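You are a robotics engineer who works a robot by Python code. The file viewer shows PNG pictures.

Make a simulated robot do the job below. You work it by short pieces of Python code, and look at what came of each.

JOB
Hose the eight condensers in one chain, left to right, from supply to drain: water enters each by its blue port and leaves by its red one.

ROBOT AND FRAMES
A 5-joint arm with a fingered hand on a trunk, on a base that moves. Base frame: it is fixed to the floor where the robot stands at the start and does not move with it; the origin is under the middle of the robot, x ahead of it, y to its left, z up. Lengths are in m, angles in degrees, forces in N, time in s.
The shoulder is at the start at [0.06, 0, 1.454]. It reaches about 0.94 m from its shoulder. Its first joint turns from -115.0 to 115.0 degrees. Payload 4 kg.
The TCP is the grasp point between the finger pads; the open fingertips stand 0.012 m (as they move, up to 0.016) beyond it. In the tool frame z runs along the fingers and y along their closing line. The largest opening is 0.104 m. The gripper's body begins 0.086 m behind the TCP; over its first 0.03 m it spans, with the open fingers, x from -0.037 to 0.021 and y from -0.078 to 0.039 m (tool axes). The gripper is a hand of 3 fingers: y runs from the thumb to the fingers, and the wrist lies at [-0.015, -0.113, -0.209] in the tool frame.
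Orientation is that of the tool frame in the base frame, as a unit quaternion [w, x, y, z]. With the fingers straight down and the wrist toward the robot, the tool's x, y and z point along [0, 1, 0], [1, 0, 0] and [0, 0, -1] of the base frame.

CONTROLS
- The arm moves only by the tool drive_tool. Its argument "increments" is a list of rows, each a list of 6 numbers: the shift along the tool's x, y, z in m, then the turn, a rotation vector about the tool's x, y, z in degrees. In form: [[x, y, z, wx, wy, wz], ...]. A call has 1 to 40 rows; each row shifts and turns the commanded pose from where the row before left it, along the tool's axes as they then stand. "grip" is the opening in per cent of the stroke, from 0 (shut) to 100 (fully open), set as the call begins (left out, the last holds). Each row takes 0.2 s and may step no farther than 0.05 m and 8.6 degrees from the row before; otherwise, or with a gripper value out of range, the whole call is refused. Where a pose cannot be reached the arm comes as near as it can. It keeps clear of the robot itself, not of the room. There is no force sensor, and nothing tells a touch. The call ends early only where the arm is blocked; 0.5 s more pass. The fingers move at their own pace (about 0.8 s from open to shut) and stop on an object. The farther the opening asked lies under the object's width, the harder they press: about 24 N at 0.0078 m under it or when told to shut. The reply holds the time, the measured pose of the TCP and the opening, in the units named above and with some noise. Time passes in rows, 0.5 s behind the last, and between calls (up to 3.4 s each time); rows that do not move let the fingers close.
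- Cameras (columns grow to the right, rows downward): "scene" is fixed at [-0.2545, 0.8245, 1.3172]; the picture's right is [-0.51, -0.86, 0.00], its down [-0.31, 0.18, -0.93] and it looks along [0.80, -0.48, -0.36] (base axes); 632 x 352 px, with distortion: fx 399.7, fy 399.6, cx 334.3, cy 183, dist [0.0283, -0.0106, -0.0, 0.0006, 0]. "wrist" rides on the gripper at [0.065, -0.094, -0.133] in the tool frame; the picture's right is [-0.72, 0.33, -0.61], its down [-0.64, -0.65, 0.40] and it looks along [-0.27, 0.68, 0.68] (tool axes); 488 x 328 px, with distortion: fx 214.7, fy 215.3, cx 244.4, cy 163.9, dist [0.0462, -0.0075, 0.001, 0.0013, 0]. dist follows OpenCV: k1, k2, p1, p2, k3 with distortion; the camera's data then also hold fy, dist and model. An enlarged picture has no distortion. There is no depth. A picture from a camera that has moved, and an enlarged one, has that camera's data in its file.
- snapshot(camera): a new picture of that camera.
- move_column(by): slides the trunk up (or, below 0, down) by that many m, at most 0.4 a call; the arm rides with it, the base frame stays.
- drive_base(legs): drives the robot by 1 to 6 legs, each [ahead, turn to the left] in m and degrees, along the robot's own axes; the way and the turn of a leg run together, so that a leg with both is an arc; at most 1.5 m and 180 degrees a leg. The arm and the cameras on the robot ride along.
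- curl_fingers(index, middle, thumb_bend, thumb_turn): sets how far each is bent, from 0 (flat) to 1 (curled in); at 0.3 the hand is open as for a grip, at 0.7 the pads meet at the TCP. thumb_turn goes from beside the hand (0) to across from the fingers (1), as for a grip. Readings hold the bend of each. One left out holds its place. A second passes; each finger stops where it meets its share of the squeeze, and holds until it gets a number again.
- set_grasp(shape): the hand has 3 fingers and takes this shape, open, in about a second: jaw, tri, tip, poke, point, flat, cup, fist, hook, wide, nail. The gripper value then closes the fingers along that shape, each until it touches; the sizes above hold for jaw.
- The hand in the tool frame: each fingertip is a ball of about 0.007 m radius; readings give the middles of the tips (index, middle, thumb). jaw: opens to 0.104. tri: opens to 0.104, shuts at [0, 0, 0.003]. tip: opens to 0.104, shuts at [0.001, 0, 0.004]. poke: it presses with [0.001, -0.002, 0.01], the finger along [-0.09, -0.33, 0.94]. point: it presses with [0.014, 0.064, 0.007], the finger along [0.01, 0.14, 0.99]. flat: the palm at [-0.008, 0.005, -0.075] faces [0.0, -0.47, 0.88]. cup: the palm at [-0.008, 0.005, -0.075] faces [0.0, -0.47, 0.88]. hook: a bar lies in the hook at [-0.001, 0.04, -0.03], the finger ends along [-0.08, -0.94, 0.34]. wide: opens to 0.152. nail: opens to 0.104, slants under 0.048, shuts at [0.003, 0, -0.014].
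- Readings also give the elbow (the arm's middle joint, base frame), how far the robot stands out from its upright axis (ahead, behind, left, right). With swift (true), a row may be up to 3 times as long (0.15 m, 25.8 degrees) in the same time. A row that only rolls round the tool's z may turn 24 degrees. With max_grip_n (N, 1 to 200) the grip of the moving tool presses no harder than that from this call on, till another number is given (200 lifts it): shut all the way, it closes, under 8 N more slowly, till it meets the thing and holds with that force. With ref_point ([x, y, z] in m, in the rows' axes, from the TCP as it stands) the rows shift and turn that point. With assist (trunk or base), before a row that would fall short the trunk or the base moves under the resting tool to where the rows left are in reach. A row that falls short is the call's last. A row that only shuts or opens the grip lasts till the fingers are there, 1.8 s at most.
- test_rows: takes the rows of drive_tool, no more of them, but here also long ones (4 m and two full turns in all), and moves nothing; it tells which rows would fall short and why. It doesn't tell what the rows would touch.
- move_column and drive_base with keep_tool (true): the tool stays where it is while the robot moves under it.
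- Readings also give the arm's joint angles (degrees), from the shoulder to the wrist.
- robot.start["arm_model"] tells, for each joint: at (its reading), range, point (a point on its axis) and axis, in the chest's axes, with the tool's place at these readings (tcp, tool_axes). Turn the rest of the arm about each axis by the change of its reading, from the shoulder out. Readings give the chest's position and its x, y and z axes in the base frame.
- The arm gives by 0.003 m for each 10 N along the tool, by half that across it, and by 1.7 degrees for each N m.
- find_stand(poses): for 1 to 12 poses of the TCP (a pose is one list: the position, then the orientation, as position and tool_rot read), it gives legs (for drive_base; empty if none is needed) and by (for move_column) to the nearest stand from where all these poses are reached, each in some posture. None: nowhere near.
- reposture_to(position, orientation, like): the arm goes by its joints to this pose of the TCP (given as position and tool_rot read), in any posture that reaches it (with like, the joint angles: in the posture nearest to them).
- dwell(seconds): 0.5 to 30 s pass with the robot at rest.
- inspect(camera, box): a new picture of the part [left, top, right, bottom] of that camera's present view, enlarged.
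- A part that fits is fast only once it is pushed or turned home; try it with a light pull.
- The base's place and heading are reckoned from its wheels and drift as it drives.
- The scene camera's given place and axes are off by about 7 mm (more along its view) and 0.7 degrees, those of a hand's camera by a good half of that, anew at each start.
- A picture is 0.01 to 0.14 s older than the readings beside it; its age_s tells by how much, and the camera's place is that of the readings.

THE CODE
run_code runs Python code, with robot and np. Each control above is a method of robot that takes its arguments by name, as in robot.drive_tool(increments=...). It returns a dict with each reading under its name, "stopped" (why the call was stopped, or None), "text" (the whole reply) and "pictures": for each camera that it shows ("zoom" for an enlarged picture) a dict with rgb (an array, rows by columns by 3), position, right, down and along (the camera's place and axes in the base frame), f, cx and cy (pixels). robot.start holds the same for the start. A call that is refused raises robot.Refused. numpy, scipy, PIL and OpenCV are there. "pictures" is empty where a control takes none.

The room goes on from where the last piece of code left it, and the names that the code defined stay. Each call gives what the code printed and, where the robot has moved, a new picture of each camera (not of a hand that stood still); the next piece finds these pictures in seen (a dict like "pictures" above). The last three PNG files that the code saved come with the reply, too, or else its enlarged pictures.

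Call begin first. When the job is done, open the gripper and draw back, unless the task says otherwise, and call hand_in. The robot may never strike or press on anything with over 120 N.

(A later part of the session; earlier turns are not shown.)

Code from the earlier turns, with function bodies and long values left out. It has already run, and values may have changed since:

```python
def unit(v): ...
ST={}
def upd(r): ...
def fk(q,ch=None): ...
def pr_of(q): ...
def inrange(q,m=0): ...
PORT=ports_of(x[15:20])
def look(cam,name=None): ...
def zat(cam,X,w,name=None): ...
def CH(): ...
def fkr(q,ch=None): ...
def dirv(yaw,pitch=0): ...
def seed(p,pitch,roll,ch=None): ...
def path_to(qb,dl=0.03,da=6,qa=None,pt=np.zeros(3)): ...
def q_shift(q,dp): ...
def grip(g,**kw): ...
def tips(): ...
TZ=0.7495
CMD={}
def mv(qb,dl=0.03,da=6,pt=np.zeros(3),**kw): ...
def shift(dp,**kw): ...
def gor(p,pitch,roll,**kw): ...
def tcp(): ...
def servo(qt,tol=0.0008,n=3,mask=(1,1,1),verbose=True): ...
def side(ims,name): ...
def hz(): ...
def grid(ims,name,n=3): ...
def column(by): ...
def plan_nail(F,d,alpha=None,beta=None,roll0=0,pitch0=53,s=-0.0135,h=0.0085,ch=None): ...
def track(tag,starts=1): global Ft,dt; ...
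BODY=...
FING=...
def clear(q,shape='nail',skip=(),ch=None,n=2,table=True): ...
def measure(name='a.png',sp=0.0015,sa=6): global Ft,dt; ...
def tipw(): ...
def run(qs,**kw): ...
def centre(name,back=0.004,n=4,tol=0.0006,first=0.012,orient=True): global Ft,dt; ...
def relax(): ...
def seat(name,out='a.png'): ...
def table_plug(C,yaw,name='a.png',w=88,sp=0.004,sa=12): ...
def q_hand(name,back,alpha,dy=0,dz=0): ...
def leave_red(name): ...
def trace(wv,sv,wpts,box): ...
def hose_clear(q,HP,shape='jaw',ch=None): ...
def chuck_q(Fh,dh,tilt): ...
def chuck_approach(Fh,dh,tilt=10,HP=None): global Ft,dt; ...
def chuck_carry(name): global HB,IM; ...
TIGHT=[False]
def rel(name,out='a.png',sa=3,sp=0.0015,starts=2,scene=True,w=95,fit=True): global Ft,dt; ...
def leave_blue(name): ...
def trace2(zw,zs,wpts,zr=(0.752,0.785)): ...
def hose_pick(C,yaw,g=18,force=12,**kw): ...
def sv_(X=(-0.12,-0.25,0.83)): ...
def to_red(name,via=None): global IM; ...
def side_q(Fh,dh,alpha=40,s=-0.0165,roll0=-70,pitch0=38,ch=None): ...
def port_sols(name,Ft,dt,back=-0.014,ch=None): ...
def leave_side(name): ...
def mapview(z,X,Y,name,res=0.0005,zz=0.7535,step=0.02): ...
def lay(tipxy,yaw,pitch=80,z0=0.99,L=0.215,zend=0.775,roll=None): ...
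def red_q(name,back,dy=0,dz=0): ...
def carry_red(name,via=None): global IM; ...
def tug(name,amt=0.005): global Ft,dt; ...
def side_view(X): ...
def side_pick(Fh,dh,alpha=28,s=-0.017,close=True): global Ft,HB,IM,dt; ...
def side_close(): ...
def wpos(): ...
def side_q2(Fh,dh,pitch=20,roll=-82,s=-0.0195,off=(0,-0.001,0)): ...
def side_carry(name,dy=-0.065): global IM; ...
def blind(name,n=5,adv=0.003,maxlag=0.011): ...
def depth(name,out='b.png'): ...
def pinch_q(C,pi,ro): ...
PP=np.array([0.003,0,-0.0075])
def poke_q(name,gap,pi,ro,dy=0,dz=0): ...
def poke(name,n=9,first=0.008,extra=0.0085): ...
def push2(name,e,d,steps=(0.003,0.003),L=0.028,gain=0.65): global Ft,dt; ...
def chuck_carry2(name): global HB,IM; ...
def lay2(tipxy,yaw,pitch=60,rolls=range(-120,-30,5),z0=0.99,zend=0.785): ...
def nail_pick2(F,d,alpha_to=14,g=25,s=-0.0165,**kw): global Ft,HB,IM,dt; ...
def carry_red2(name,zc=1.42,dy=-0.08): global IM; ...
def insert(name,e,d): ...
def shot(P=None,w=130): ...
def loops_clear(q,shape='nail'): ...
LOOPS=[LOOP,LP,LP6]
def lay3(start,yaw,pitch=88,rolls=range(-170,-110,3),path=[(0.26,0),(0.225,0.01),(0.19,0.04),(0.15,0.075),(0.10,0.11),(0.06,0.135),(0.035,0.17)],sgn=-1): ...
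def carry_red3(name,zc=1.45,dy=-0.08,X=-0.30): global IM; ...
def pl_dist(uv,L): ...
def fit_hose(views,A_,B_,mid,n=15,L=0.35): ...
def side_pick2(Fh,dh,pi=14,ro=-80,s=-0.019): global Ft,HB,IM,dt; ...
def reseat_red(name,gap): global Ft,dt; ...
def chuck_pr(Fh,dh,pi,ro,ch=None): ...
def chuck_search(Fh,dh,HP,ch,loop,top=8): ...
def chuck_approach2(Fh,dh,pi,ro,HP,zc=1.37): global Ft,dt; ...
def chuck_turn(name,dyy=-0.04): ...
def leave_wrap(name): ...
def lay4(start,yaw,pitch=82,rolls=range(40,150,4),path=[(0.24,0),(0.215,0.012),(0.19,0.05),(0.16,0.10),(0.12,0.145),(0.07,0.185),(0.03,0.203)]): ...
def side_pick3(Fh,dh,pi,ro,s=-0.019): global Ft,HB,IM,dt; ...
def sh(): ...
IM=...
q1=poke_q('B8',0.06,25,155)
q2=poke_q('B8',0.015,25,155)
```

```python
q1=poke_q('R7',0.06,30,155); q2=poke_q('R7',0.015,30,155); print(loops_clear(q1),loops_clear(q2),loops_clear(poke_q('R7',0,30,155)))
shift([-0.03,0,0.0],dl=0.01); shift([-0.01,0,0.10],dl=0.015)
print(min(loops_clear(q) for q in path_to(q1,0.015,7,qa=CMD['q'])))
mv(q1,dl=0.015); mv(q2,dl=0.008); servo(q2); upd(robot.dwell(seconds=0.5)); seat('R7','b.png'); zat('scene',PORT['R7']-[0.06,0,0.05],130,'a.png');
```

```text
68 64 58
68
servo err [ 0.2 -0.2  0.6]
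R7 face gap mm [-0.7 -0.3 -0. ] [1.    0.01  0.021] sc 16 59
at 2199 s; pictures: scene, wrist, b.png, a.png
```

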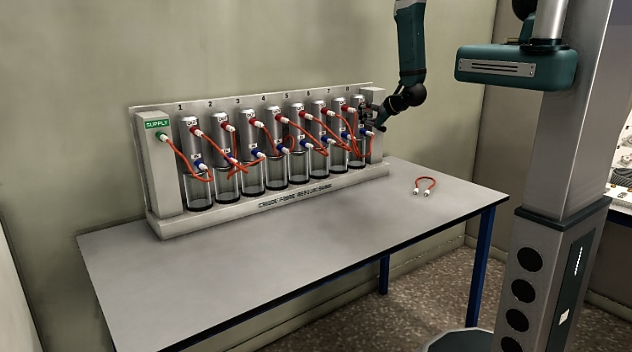

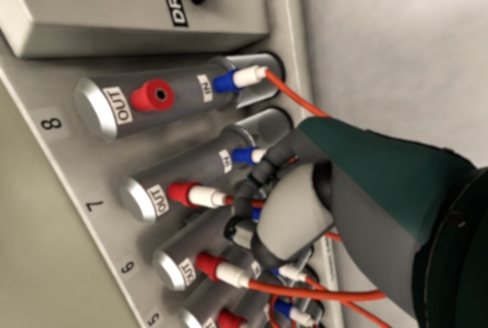

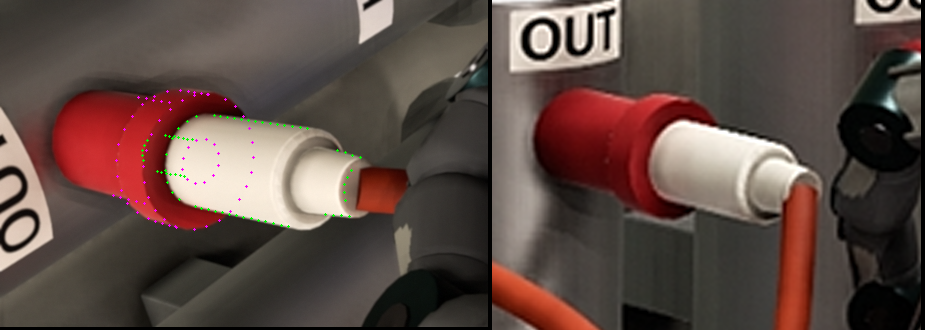

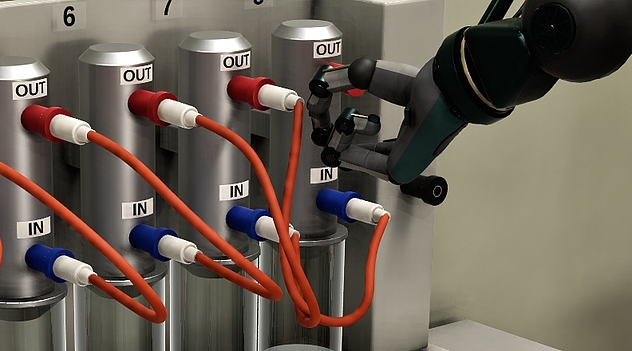

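```python
poke('R7',n=7,extra=0.006)
shift([-0.008,0,0],dl=0.003); shift([-0.022,0,0],dl=0.008); upd(robot.dwell(seconds=0.5)); seat('R7','c.png')
```

```text
pad [-44.1   0.8   1.3] lag [ 0.7  1.9 -2. ]
pad [-43.2  -0.7  -0. ] lag [-0.   0.1 -2.7]
pad [-42.7  -1.2  -0.1] lag [-2.2 -0.4 -3.1]
pad [-39.9  -2.    0.4] lag [-3.3 -0.8 -2.3]
pad [-38.7  -2.3  -0.6] lag [-5.  -2.3 -4.6]
pad [-38.2  -2.3  -0.1] lag [-7.2 -2.3 -4.3]
R7 face gap mm [-0.2 -0.1 -0. ] [ 1.    -0.02  -0.002] sc 17 57
at 2210 s; pictures: scene, wrist, a.png, b.png, c.png
```

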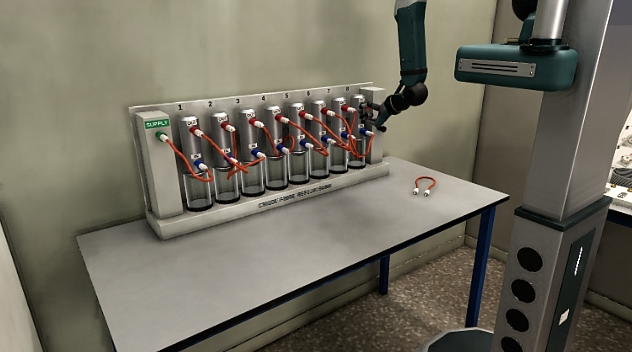

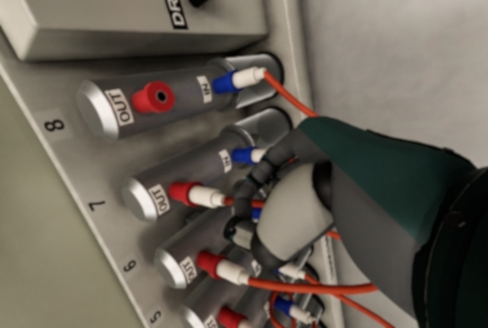

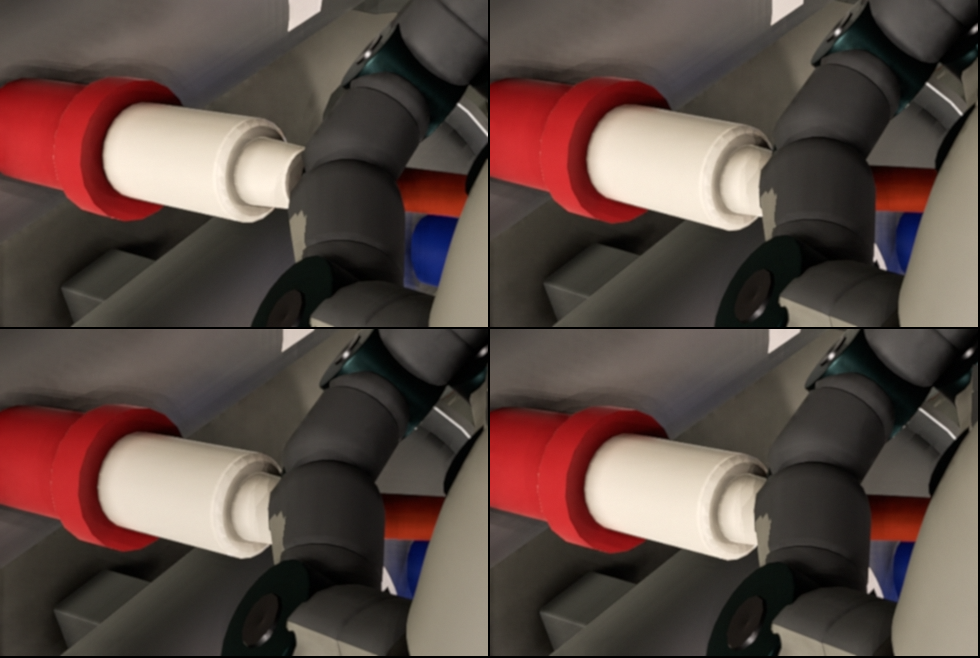

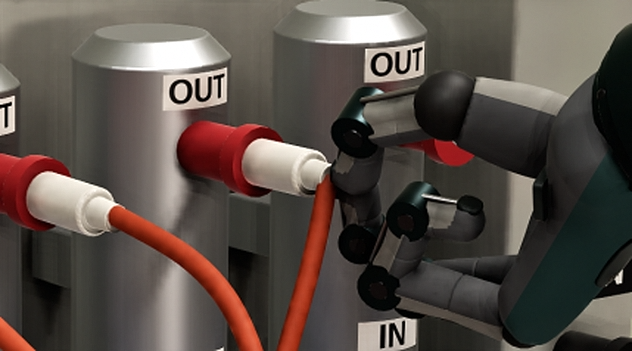

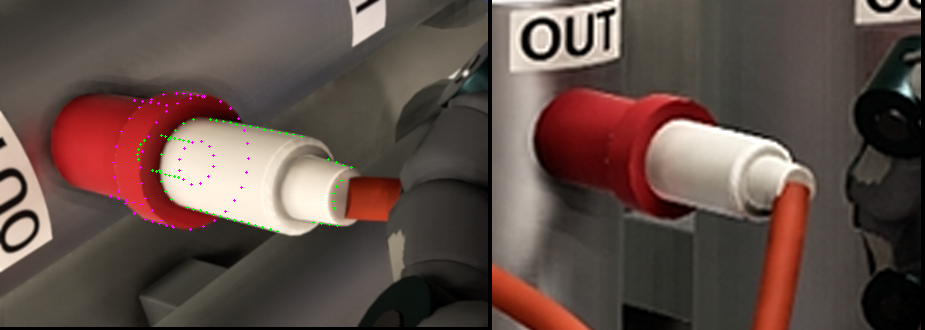

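```python
shift([-0.05,-0.03,0.02],dl=0.012); gor([-0.19,-0.74,0.99],62,60,dl=0.02,da=8); grip(26); gor([-0.19,-0.80,0.92],72,20,dl=0.02,da=8)
upd(robot.dwell(seconds=0.5)); mapview(look('wrist'),(-0.34,0.0),(-0.6,-0.96),'b.png');
```

```text
at 2221 s; pictures: scene, wrist, b.png
```

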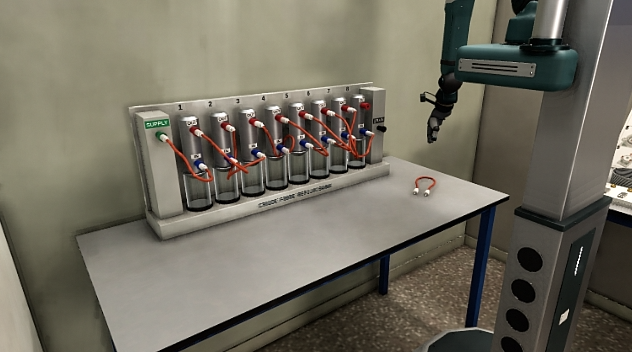

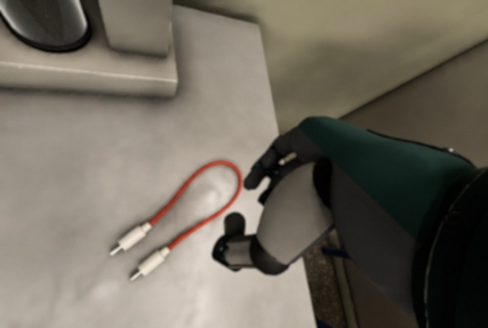

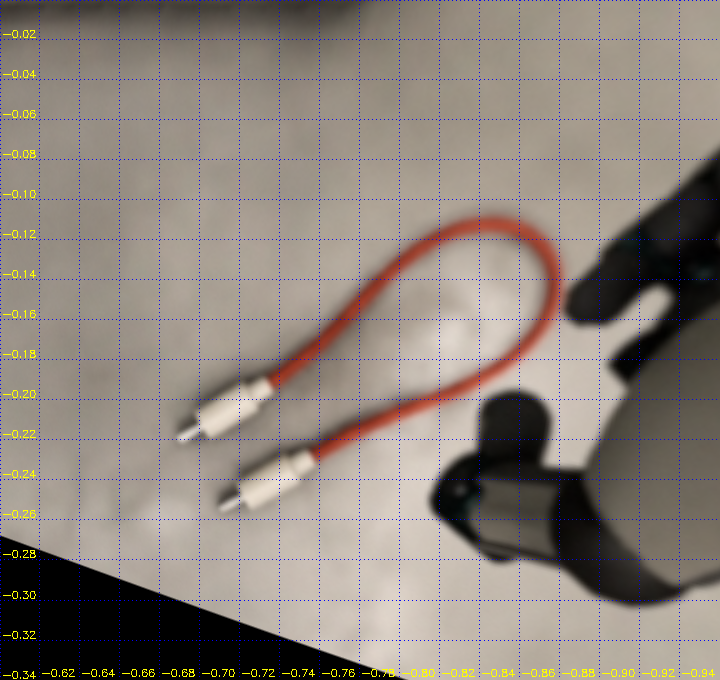

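```python
for C,yw in (([-0.1135,-0.854],75),([-0.118,-0.864],55)):
  for b in (0,6,12):
    qg,inf=plan_nail(np.array([C[0],C[1],0.757]),dirv(yw),s=0,beta=b); print(C,b,qg.round(),inf,clear(qg,table=False))
zw=zat('wrist',[-0.125,-0.85,0.7535],110); mapview(zw,(-0.17,-0.08),(-0.80,-0.90),'a.png',res=0.0002,step=0.01);
```

```text
[-0.1135, -0.854] 0 [ 25.  98.  80. -35. -12.] {'err': 0.0, 'alpha': -7.4, 'beta': -0.0, 'sgn': 1, 'ok': True} [(84, 'base', 26), (119, 'blkD', 10)]
[-0.1135, -0.854] 6 [ 25.  97.  78. -26. -12.] {'err': 0.0, 'alpha': -6.3, 'beta': 6.0, 'sgn': 1, 'ok': True} [(83, 'base', 26), (115, 'blkD', 10)]
[-0.1135, -0.854] 12 [ 25.  96.  75. -16. -12.] {'err': 0.0, 'alpha': -5.2, 'beta': 12.0, 'sgn': 1, 'ok': True} [(80, 'base', 10), (111, 'blkD', 10)]
[-0.118, -0.864] 0 [ 27.  98.  80. -36.  10.] {'err': 0.0, 'alpha': 5.9, 'beta': 0.0, 'sgn': 1, 'ok': True} [(114, 'base', 26), (150, 'blkD', 26)]
[-0.118, -0.864] 6 [ 27.  97.  78. -27.  10.] {'err': 0.0, 'alpha': 5.1, 'beta': 6.0, 'sgn': 1, 'ok': True} [(113, 'base', 26), (142, 'D', 18)]
[-0.118, -0.864] 12 [ 27.  96.  76. -17.  10.] {'err': 0.0, 'alpha': 4.2, 'beta': 12.0, 'sgn': 1, 'ok': True} [(112, 'base', 26), (129, 'D', 18)]
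at 2221 s; pictures: a.png
```

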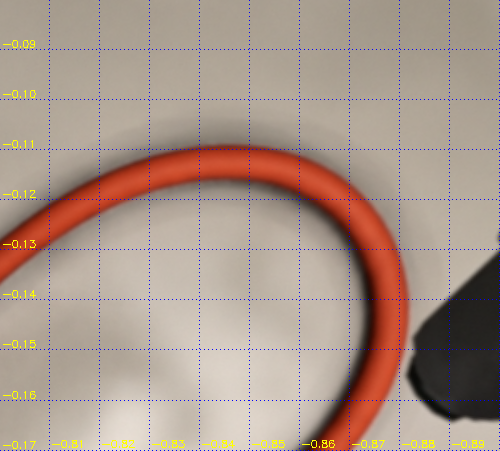

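```python
hose_pick([-0.1185,-0.8655],53,g=17,beta=2)
side([zat('scene',tcp()[0],90)['rgb'],hz()['rgb']],'a.png')
```

```text
{'err': 0.0, 'alpha': 6.9, 'beta': 2.0, 'sgn': 1, 'ok': True} [(117, 'base', 26), (150, 'D', 18)]
at grasp err [ 2.  -1.2 -0.4] tips z [0.0075 0.0394 0.0096]
gap 0.0002
at 2229 s; pictures: scene, wrist, a.png
```

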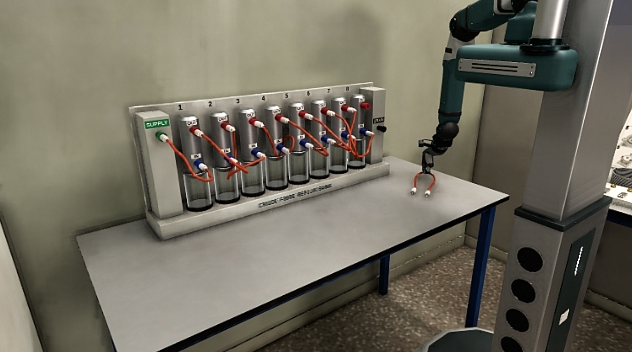

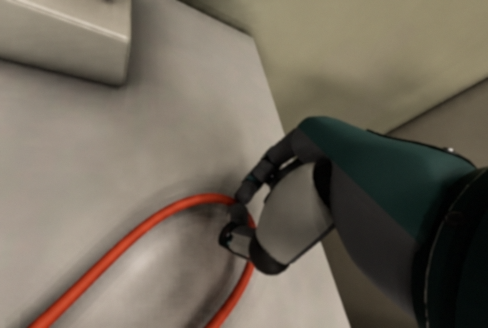

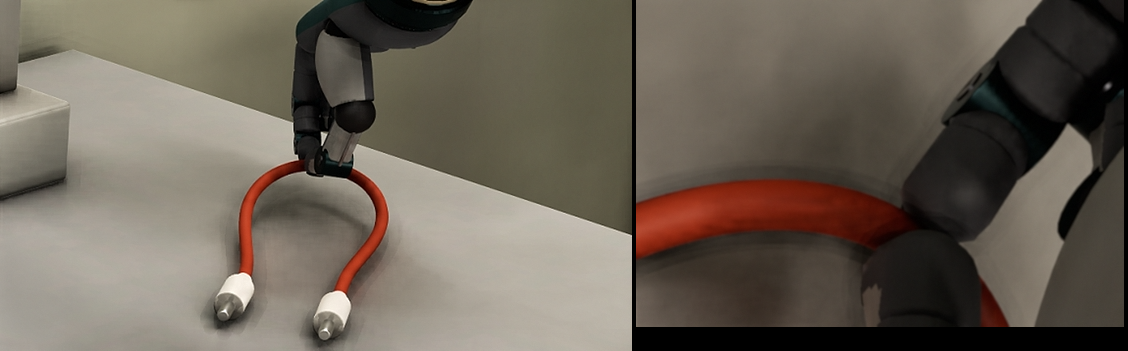

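```python
shift([-0.006,0.008,0.04],dl=0.008); print(ST['gap'],ST['r'].get('fingers'),tips())
side([zat('scene',tcp()[0]-[0,0,0.03],90)['rgb'],hz()['rgb']],'a.png')
```

```text
0.0002 None [[-0.1189 -0.8587  0.8226]
 [-0.1334 -0.8696  0.8653]
 [-0.1321 -0.8499  0.8237]]
at 2231 s; pictures: scene, wrist, a.png
```

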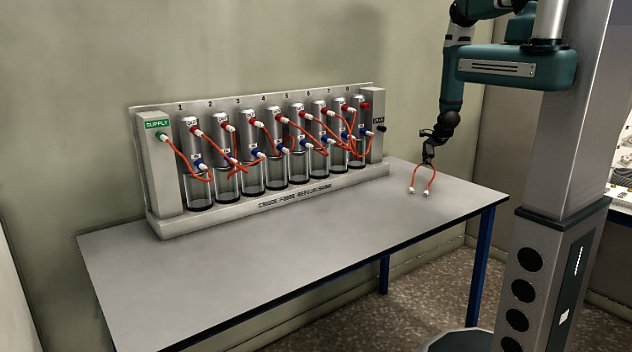

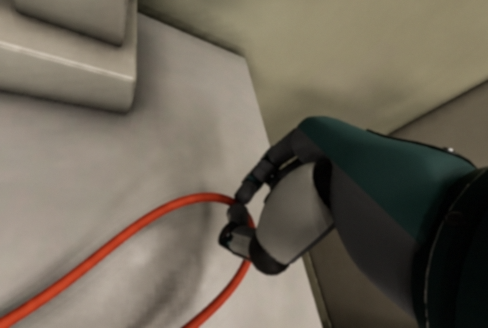

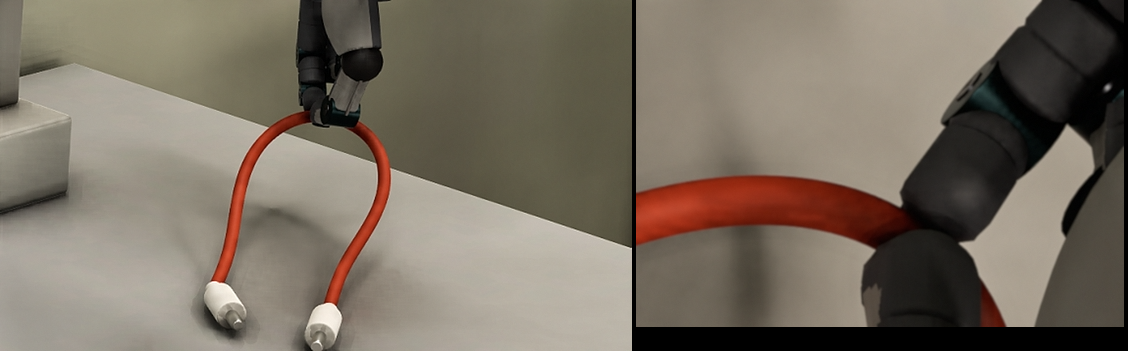

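```python
shift([-0.03,0.035,0.06],dl=0.008); shift([-0.04,0.04,0.06],dl=0.008); shift([-0.03,0.02,0.05],dl=0.008); upd(robot.dwell(seconds=1)); print(tcp()[0],ST['gap'],pr_of(CMD['q']))
zat('scene',tcp()[0]-[0,0,0.11],170,'a.png');
```

```text
[-0.2248 -0.762   0.9784] 0.0002 (np.float64(54.423608504469684), np.float64(11.982551365662268))
at 2240 s; pictures: scene, wrist, a.png
```

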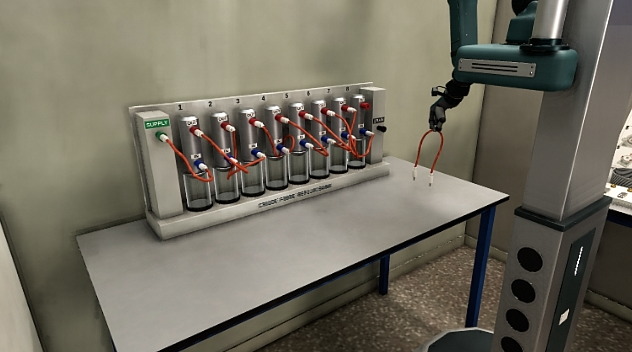

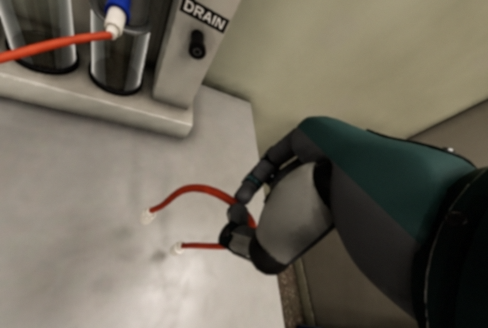

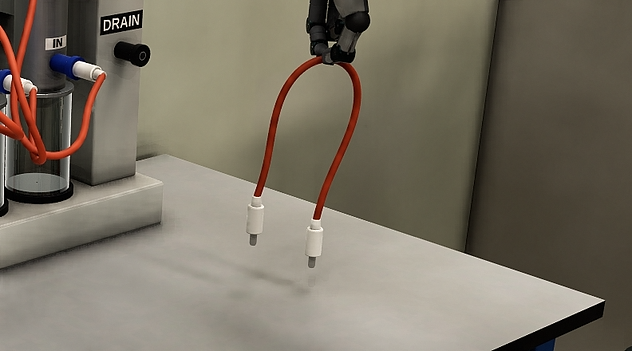

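```python
LOOPS.append(np.array([[-0.04,-0.553,1.049],[-0.045,-0.55,0.98],[-0.06,-0.53,0.90],[-0.07,-0.54,0.885],[-0.06,-0.60,0.90],[-0.04,-0.645,0.949]]))
for st,yw in (((-0.25,-0.52),88),((-0.25,-0.50),90),((-0.27,-0.48),96)):
    QS=lay4(st,yw)
    for dx in (-0.05,0,0.03):
        C=np.array([st[0]+dx,st[1],0.757]); d=dirv(yw); print('   ',plan_nail(C+d*0.0135,d,s=-0.018,beta=4)[1])
print(seed([-0.25,-0.70,1.0],82,95).round(), ST['cp'])
```

```text
[(112, True, (178, 'pR7', 18), 70), (108, True, (165, 'pR7', 18), 63), (100, True, (159, 'pR7', 18), 68), (92, True, (152, 'table', 25), 92), (84, True, (113, 'table', 25), 130), (76, True, (64, 'table', 25), 163), (72, True, (24, 'table', 25), 163)]
    {'err': 0.0, 'alpha': 16.8, 'beta': 4.0, 'sgn': 1, 'ok': True}
    {'err': 0.0, 'alpha': 14.5, 'beta': 4.0, 'sgn': 1, 'ok': True}
    {'err': 0.0, 'alpha': 13.4, 'beta': 4.0, 'sgn': 1, 'ok': True}
[(112, True, (180, 'pR7', 18), 64), (108, True, (166, 'pR7', 18), 56), (104, True, (155, 'pR7', 18), 60), (96, True, (152, 'table', 25), 76), (84, True, (113, 'table', 25), 114), (80, True, (63, 'table', 25), 147), (76, True, (24, 'table', 25), 147)]
    {'err': 0.0, 'alpha': 18.0, 'beta': 4.0, 'sgn': 1, 'ok': True}
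    {'err': 0.0, 'alpha': 15.3, 'beta': 4.0, 'sgn': 1, 'ok': True}
    {'err': 0.0, 'alpha': 14.1, 'beta': 4.0, 'sgn': 1, 'ok': True}
[(108, True, (194, 'pR6', 18), 75), (108, True, (184, 'pR6', 18), 66), (100, True, (169, 'pR7', 18), 69), (92, True, (152, 'table', 25), 75), (84, True, (113, 'table', 25), 104), (76, True, (64, 'table', 25), 123), (72, True, (24, 'table', 25), 121)]
    {'err': 0.0, 'alpha': 17.2, 'beta': 4.0, 'sgn': 1, 'ok': True}
    {'err': 0.0, 'alpha': 14.0, 'beta': 4.0, 'sgn': 1, 'ok': True}
    {'err': 0.0, 'alpha': 12.6, 'beta': 4.0, 'sgn': 1, 'ok': True}
[ 14.  48. 139. -16.  95.] [ 0.3553 -0.1201  1.3883]
at 2240 s; pictures: none, as the robot has not moved
```

```python
gor([-0.25,-0.72,1.0],70,55,dl=0.008,da=3); gor([-0.26,-0.64,1.0],82,100,dl=0.008,da=3)
QS=lay4((-0.25,-0.51),90); mv(q_shift(QS[0],[0,0,0.005]),dl=0.007,da=3); upd(robot.dwell(seconds=1.5)); SI=[zat('scene',tcp()[0]-[0,0,0.11],170)['rgb']]
for q in QS[1:4]: mv(q,dl=0.008,da=3)
SI.append(zat('scene',[-0.25,-0.55,0.83],170)['rgb'])
grid(SI,'a.png',2)
```

```text
[(112, True, (179, 'pR7', 18), 67), (108, True, (165, 'pR7', 18), 58), (100, True, (156, 'pR7', 18), 64), (92, True, (152, 'table', 25), 83), (84, True, (113, 'table', 25), 120), (76, True, (64, 'table', 25), 153), (72, True, (24, 'table', 25), 152)]
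at 2261 s; pictures: scene, wrist, a.png
```

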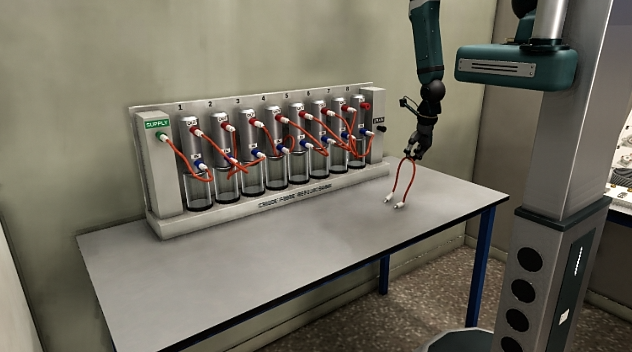

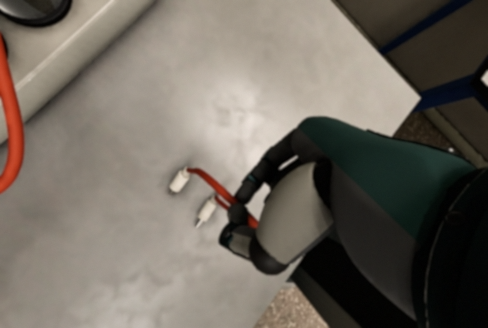

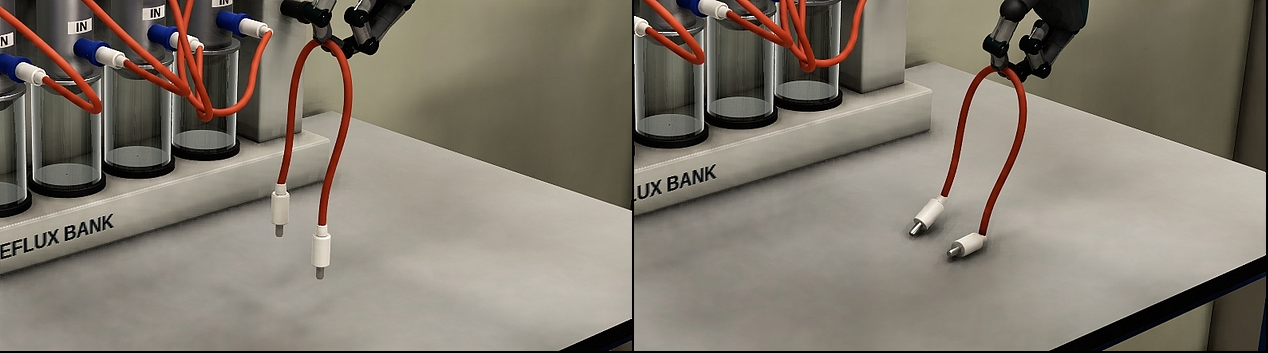

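```python
for q in QS[4:]: mv(q,dl=0.008,da=3)
shift([0,0,-0.014],dl=0.005); grip(26); shift([0,0,0.03],dl=0.008); shift([0,0.02,0.07],dl=0.015)
gor([-0.27,-0.60,0.88],62,15,dl=0.02,da=8); upd(robot.dwell(seconds=0.5)); mapview(look('wrist'),(-0.40,-0.12),(-0.42,-0.78),'b.png'); zat('scene',[-0.26,-0.6,0.76],130,'a.png');
```

```text
at 2275 s; pictures: scene, wrist, b.png, a.png
```

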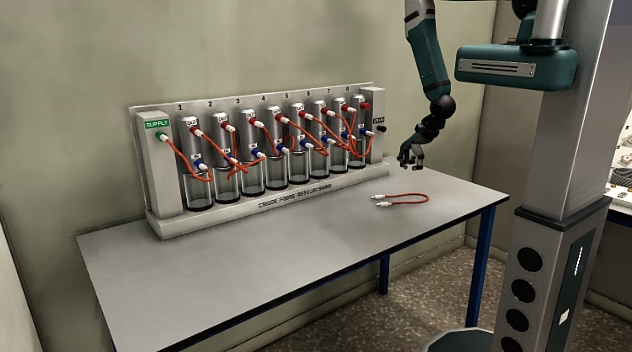

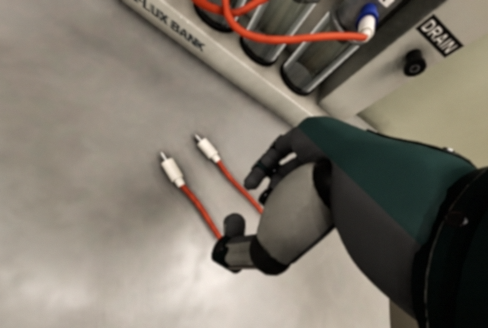

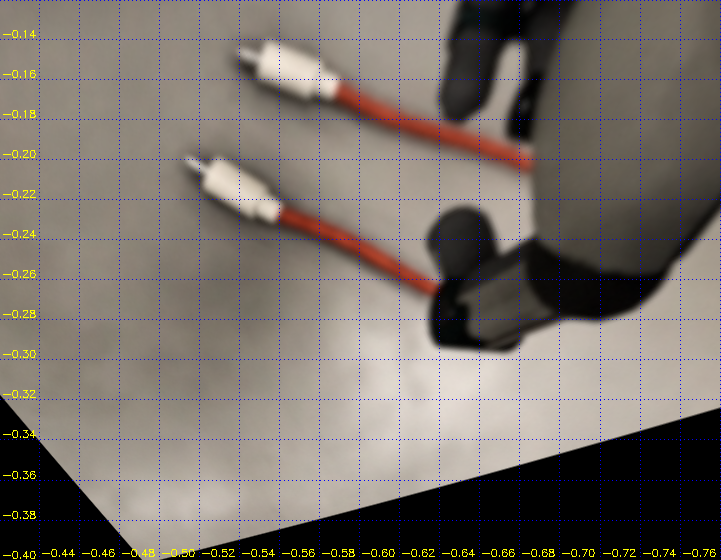

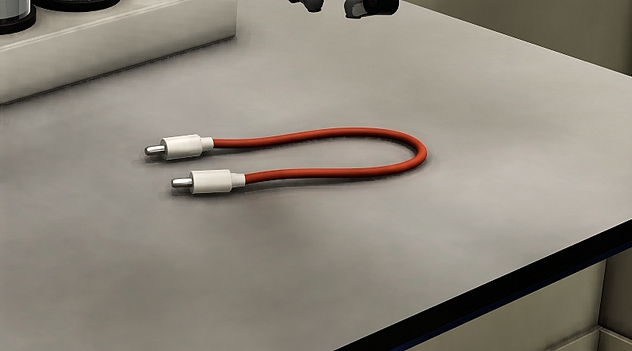

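```python
for C,yw in (([-0.155,-0.565],68),([-0.214,-0.538],62)):
    d=dirv(yw); F=np.array([C[0],C[1],0.7575])+d*0.0135
    for b in (0,4,10):
        qg,inf=plan_nail(F,d,s=-0.018,beta=b); print(C,b,qg.round(),inf,clear(qg,table=False),[loops_clear(q_shift(qg,[0,0,h])) for h in (0,0.02,0.04)])
```

```text
[-0.155, -0.565] 0 [ -8. 103.  92. -58.  39.] {'err': 0.0, 'alpha': 25.7, 'beta': 0.0, 'sgn': 1, 'ok': True} [(110, 'base', 26), (138, 'pB8', 10)] [52, 42, 38]
[-0.155, -0.565] 4 [ -8. 100.  92. -52.  39.] {'err': 0.0, 'alpha': 23.3, 'beta': 4.0, 'sgn': 1, 'ok': True} [(107, 'base', 26), (135, 'pB8', 10)] [39, 29, 26]
[-0.155, -0.565] 10 [ -8.  97.  92. -42.  38.] {'err': 0.0, 'alpha': 19.5, 'beta': 10.0, 'sgn': 1, 'ok': True} [(103, 'base', 26), (126, 'pB8', 14)] [20, 9, 8]
[-0.214, -0.538] 0 [-13. 111.  93. -77.  56.] {'err': 0.0, 'alpha': 41.2, 'beta': -0.0, 'sgn': 1, 'ok': True} [(176, 'base', 25), (203, 'pB8', 10)] [108, 94, 83]
[-0.214, -0.538] 4 [-13. 108.  96. -71.  55.] {'err': 0.0, 'alpha': 37.5, 'beta': 4.0, 'sgn': 1, 'ok': True} [(174, 'base', 26), (197, 'pB7', 10)] [103, 89, 77]
[-0.214, -0.538] 10 [-13. 103.  98. -60.  54.] {'err': 0.0, 'alpha': 31.3, 'beta': 10.0, 'sgn': 1, 'ok': True} [(169, 'base', 26), (187, 'pB7', 10)] [80, 76, 68]
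at 2275 s; pictures: none, as the robot has not moved
```

```python
d=dirv(62); F=np.array([-0.214,-0.538,0.7575])+d*0.0135
qg,inf=plan_nail(F,d,s=-0.018,beta=4); p,R=fkr(qg); S=np.array(BODY+FING['nail']); hgt=(p+S[:,:3]@R.T)[:,2]-S[:,3]-TZ; print(sorted([(round(h*1000),i) for i,h in enumerate(hgt)])[:6])
qv=q_shift(qg,-0.035*R[:,0]*[1,1,0]+[0,0,0.06]); print(loops_clear(qv),min(loops_clear(q) for q in path_to(qv,0.015,7,qa=CMD['q'])))
mv(qv,dl=0.015,da=7,grip=25); upd(robot.dwell(seconds=0.5))
F,d,z=table_plug([-0.214,-0.538],62)
```

```text
[(0, 24), (2, 20), (2, 22), (3, 21), (5, 25), (7, 28)]
92 77
plug centre [-0.2159 -0.5381  0.7579] yaw 58.8 score 24
at 2277 s; pictures: scene, wrist, a.png
```

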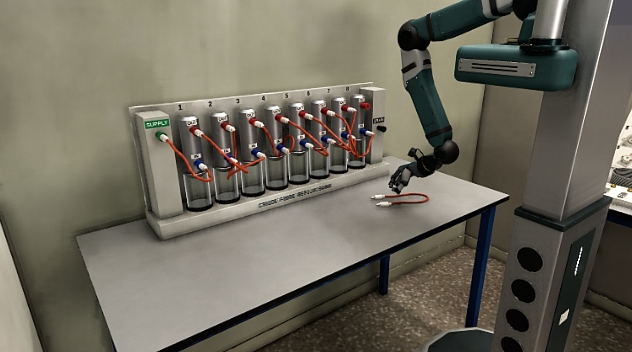

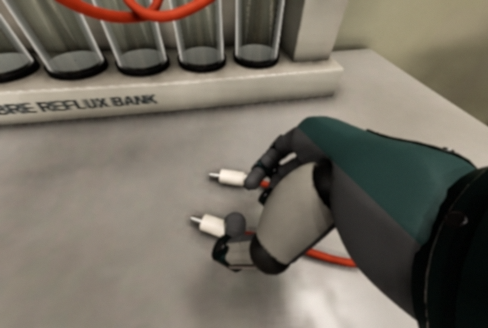

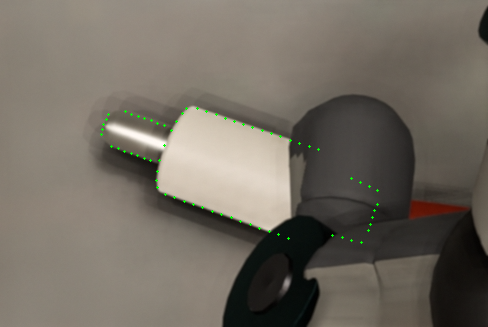

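```python
d=dirv(68); F=np.array([-0.155,-0.565,0.7575])+d*0.0135
qg,inf=plan_nail(F,d,s=-0.018,beta=3); p,R=fkr(qg)
qv=q_shift(qg,-0.05*unit(R[:,0]*[1,1,0])+[-0.005,0,0.05]); print(inf,loops_clear(qv),min(loops_clear(q) for q in path_to(qv,0.015,7,qa=CMD['q'])))
mv(qv,dl=0.012,da=5,grip=25); upd(robot.dwell(seconds=0.5))
F,d,z=table_plug([-0.155,-0.565],68); zat('scene',[-0.17,-0.55,0.87],170,'b.png');
```

```text
{'err': 0.0, 'alpha': 23.9, 'beta': 3.0, 'sgn': 1, 'ok': True} 61 61
plug centre [-0.1582 -0.564   0.7579] yaw 69.1 score 41
at 2280 s; pictures: scene, wrist, a.png, b.png
```

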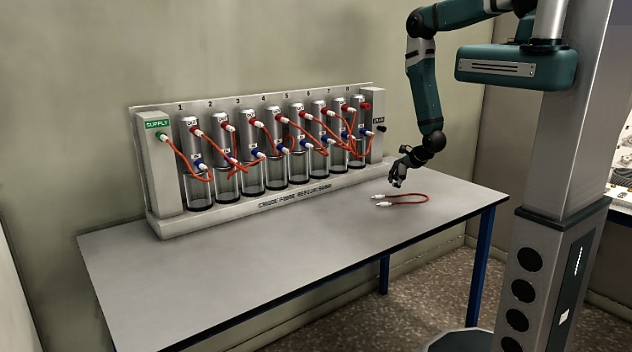

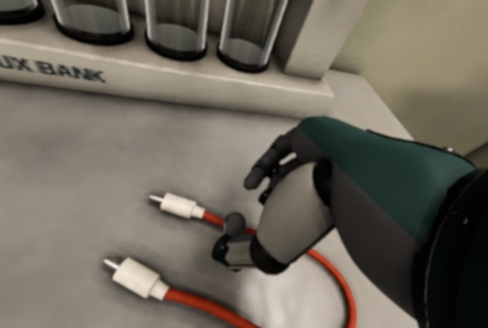

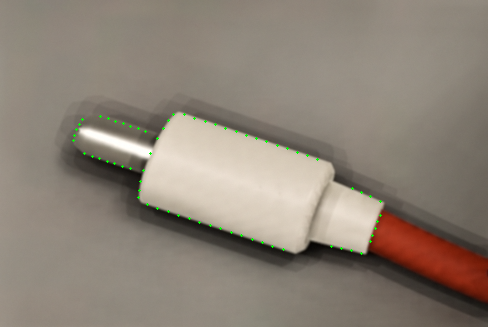

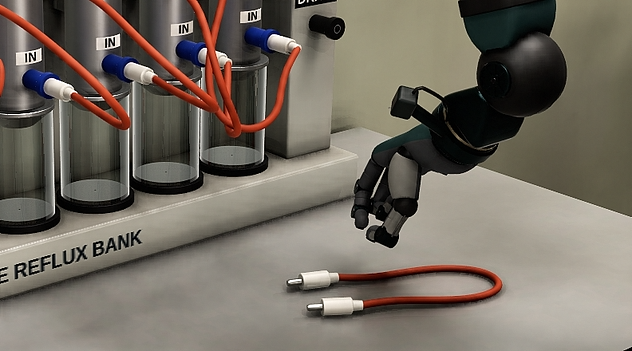

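```python
nail_pick2(F,d,s=-0.018,beta=4); grid(IM,'a.png',2); zat('scene',[-0.17,-0.55,0.85],150,'b.png');
```

```text
{'err': 0.0, 'alpha': 22.6, 'beta': 4.0, 'sgn': 1, 'ok': True} [(110, 'base', 26), (136, 'pB8', 10)]
at grasp err [ 3.1 -2.2  0.1] tips z [0.0097 0.0368 0.0118]
picked C [  7.4  -0.1 -12.2] tip [34.   0.6 -5.5] d [0.969 0.027 0.244] sc 32 gap 0.0106
at 2289 s; pictures: scene, wrist, a.png, b.png
```

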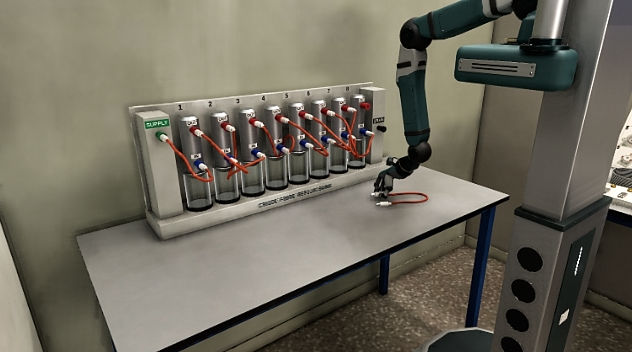

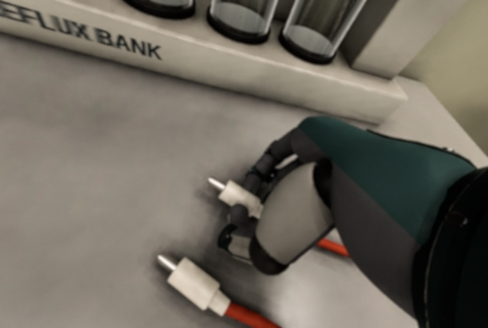

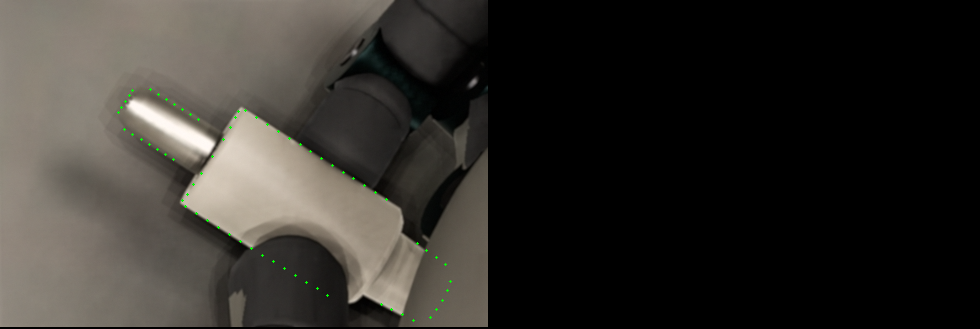

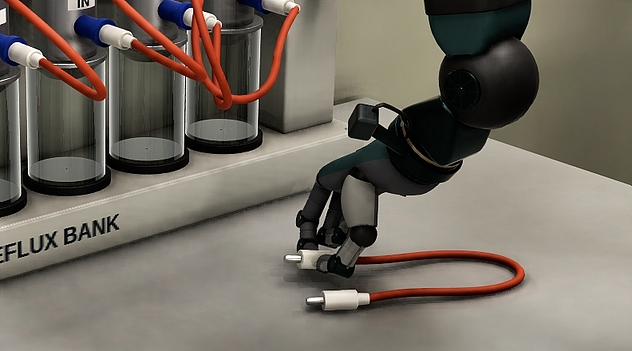

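```python
IM=[]
qa=q_shift(CMD['q'],[-0.035,-0.035,0.04]); qb=q_shift(qa,[-0.03,-0.02,0.08]); print(loops_clear(qa),loops_clear(qb))
mv(qa,dl=0.007,da=3); mv(qb,dl=0.008,da=3); track('up'); assert ST['gap']>0.005
column(1.45-ST['cp'][2]); track('col'); print(tcp()[0],pr_of(CMD['q']))
gor([-0.24,-0.64,1.06],66,50,dl=0.008,da=3); track('high',starts=2); grid(IM,'a.png',2); zat('scene',tcp()[0]-[0,0,0.15],200,'b.png');
for al in (12,3,-11):
    for back,dy in ((0.12,-0.03),(0.016,0),(-0.014,0)):
        try: q=q_hand('R8',back,al,dy=dy); print(al,back,q.round(),clear(q,skip=('R8',),n=3),loops_clear(q))
        except AssertionError as e: print(al,back,e)
```

```text
69 97
up C [  7.    0.3 -11.4] tip [34.1  0.2 -6.7] d [ 0.985 -0.001  0.171] sc 36 gap 0.0108
col C [  6.8   1.5 -10.2] tip [34.1  3.  -7.3] d [0.993 0.056 0.105] sc 33 gap 0.0104
[-0.2254 -0.6199  0.9346] (np.float64(51.07789653956479), np.float64(37.415254217437344))
high C [  6.4   1.1 -11.3] tip [ 33.9   1.4 -12.3] d [ 0.999  0.009 -0.036] sc 37 gap 0.0104
12 0.12 [  6.  54. 121.  -5.  91.] [(131, 'pR7', 22), (137, 'pB8', 24), (162, 'R7', 22)] 133
12 0.016 [  1.  60. 101.  10.  96.] [(49, 'pR7', 22), (62, 'R7', 22), (67, 'c8', 20)] 54
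12 -0.014 [ 1. 62. 94. 14. 96.] [(37, 'c8', 20), (38, 'blkD', 26), (47, 'R7', 22)] 57
3 0.12 [  6.  55. 116.   7.  86.] [(131, 'pR7', 22), (137, 'pB8', 24), (144, 'blkD', 18)] 133
3 0.016 [ 2. 61. 95. 22. 90.] [(49, 'pR7', 22), (57, 'blkD', 3), (62, 'R7', 22)] 54
3 -0.014 [ 1. 64. 87. 26. 90.] [(27, 'blkD', 3), (37, 'c8', 20), (47, 'R7', 22)] 57
-11 0.12 [  7.  57. 106.  25.  77.] [(115, 'blkD', 18), (123, 'c8', 18), (132, 'pR7', 22)] 133
-11 0.016 [ 2. 66. 83. 40. 81.] [(38, 'blkD', 3), (50, 'pR7', 22), (59, 'c8', 3)] 55
-11 -0.014 [ 2. 69. 74. 45. 82.] [(8, 'blkD', 3), (36, 'c8', 20), (48, 'R7', 22)] 58
at 2302 s; pictures: scene, wrist, a.png, b.png
```

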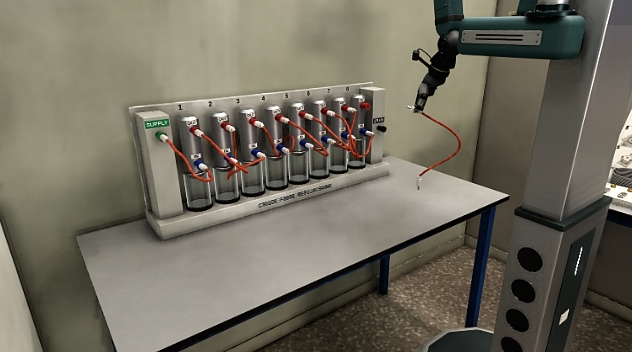

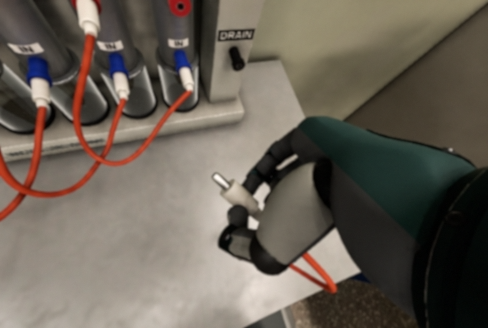

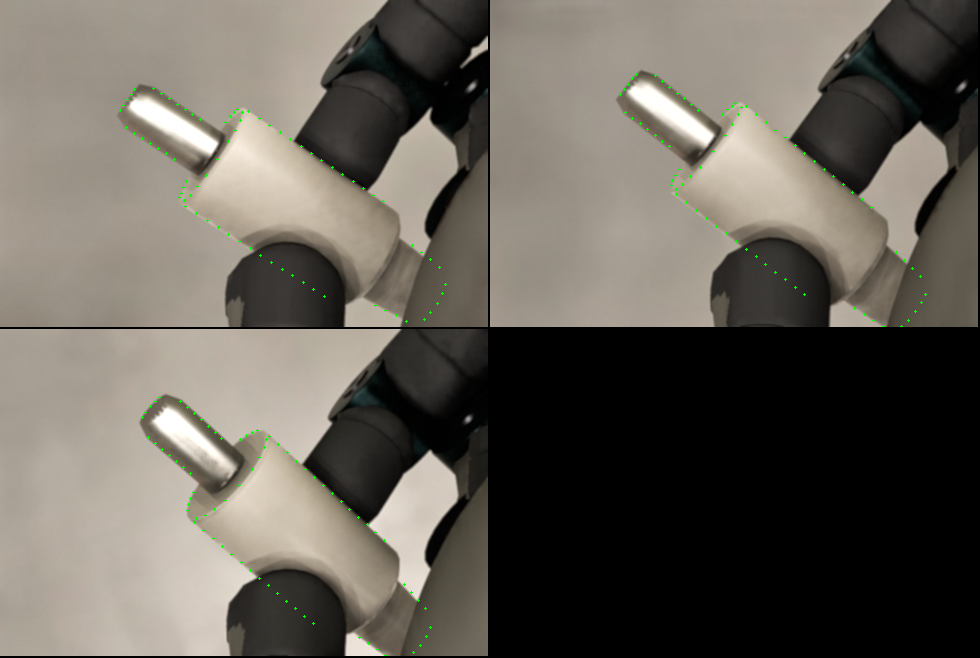

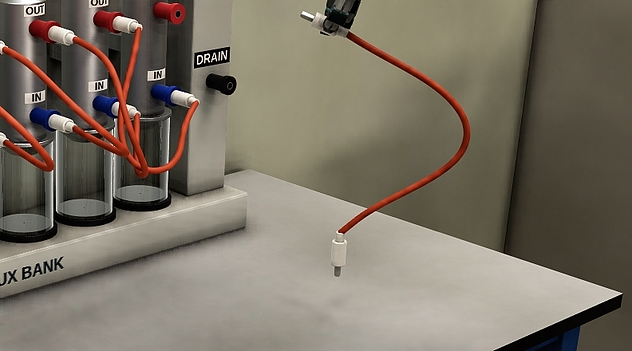

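```python
IM=[]
q1=q_hand('R8',0.10,0,dy=-0.025,dz=0.008); qs=path_to(q1,dl=0.008,da=3.5,qa=CMD['q']); print(len(qs),min(clear(x)[0] for x in qs),min(loops_clear(x) for x in qs))
run(qs); upd(robot.dwell(seconds=0.8)); track('carried',starts=2); assert ST['gap']>0.004
measure('b.png'); zat('scene',PORT['R8']+[-0.1,-0.03,-0.12],160,'a.png'); print(tipw())
```

```text
14 (115, 'pR7', 22) 117
carried C [  6.2   0.8 -12.3] tip [ 33.3   0.7 -16.9] d [ 0.986 -0.004 -0.166] sc 37 gap 0.0104
score 53.6 shift [ 1.1 -0. ]
C [  6.6   0.2 -13.3] tip [ 33.5  -0.3 -18.8] d [ 0.979 -0.018 -0.203]
(array([-0.0988, -0.671 ,  1.0617]), array([ 0.9799, -0.1052,  0.1693]))
at 2307 s; pictures: scene, wrist, b.png, a.png
```

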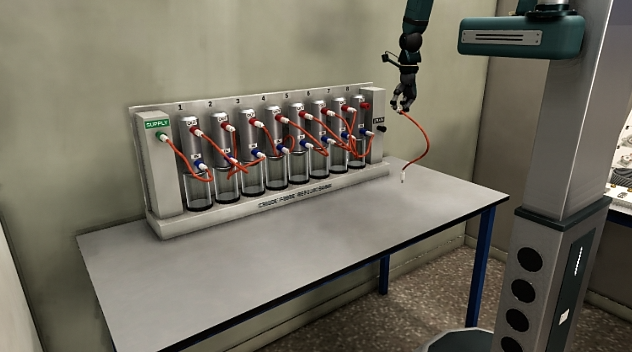

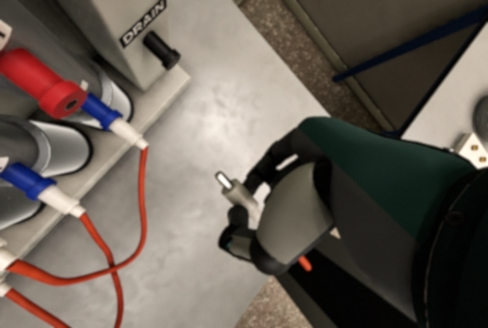

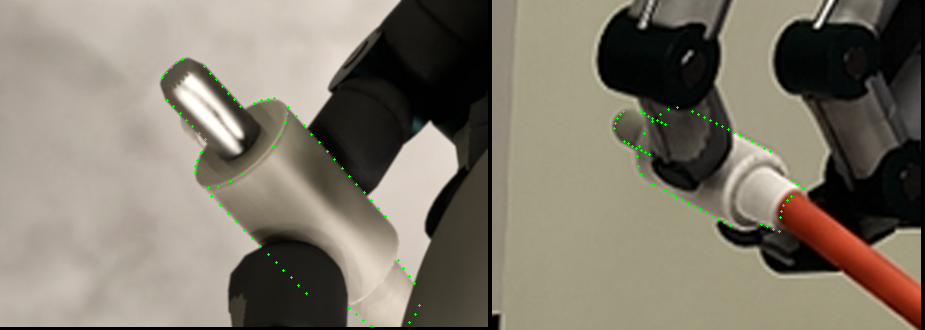

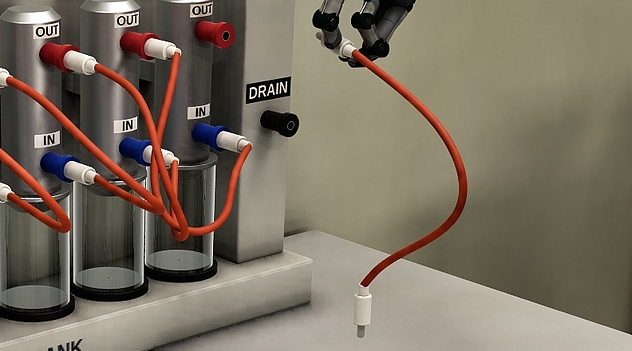

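```python
qa=q_hand('R8',0.045,-7,dy=-0.008,dz=-0.002); qb=q_hand('R8',0.016,-10,dz=-0.006)
print(clear(qa,skip=('R8',)),clear(qb,skip=('R8',)),clear(q_hand('R8',-0.014,-10,dz=-0.004),skip=('R8',)))
mv(qa,dl=0.008,da=3); mv(qb,dl=0.006,da=3); upd(robot.dwell(seconds=0.8)); IM=[]; track('near',starts=2)
TIGHT[0]=False; e,d=centre('R8',first=0,orient=False,tol=0.0009,n=5); zat('scene',PORT['R8']+[-0.06,-0.03,-0.12],170,'b.png')
```

```text
[(65, 'pR7', 22), (72, 'blkD', 3)] [(39, 'blkD', 3), (48, 'pR7', 22)] [(9, 'blkD', 3), (35, 'c8', 1)]
near C [  6.8   0.2 -14. ] tip [ 32.4   0.4 -24. ] d [ 0.931  0.005 -0.364] sc 38 gap 0.0102
tip-port [-13.2  -2.8  -0.9] yaw -10.4 pitch 12.8 | shift [ 2.8  0.1 -0.8] sc 14/51 | hand tip [ 31.4   0.  -26.9] d [ 0.89  0.   -0.45] gap 0.0102 | X -48.9 lag [-0.   1.8 -1. ]
tip-port [-3.4  0.9  1.3] yaw -8.7 pitch 15.9 | shift [ 2.1  0.6 -0.8] sc 19/54 | hand tip [ 30.8  -2.1 -28.1] d [ 0.88 -0.05 -0.47] gap 0.0104 | X -38.7 lag [ 0.6  1.4 -1.9]
tip-port [-4.3 -0.2  0.3] yaw -9.0 pitch 16.2 | shift [ 1.3  0.1 -0.5] sc 17/54 | hand tip [ 30.6  -1.9 -28.1] d [ 0.88 -0.05 -0.48] gap 0.0104 | X -39.4 lag [ 1.6  1.9 -1.6]
at 2319 s; pictures: scene, wrist, a.png, b.png
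```

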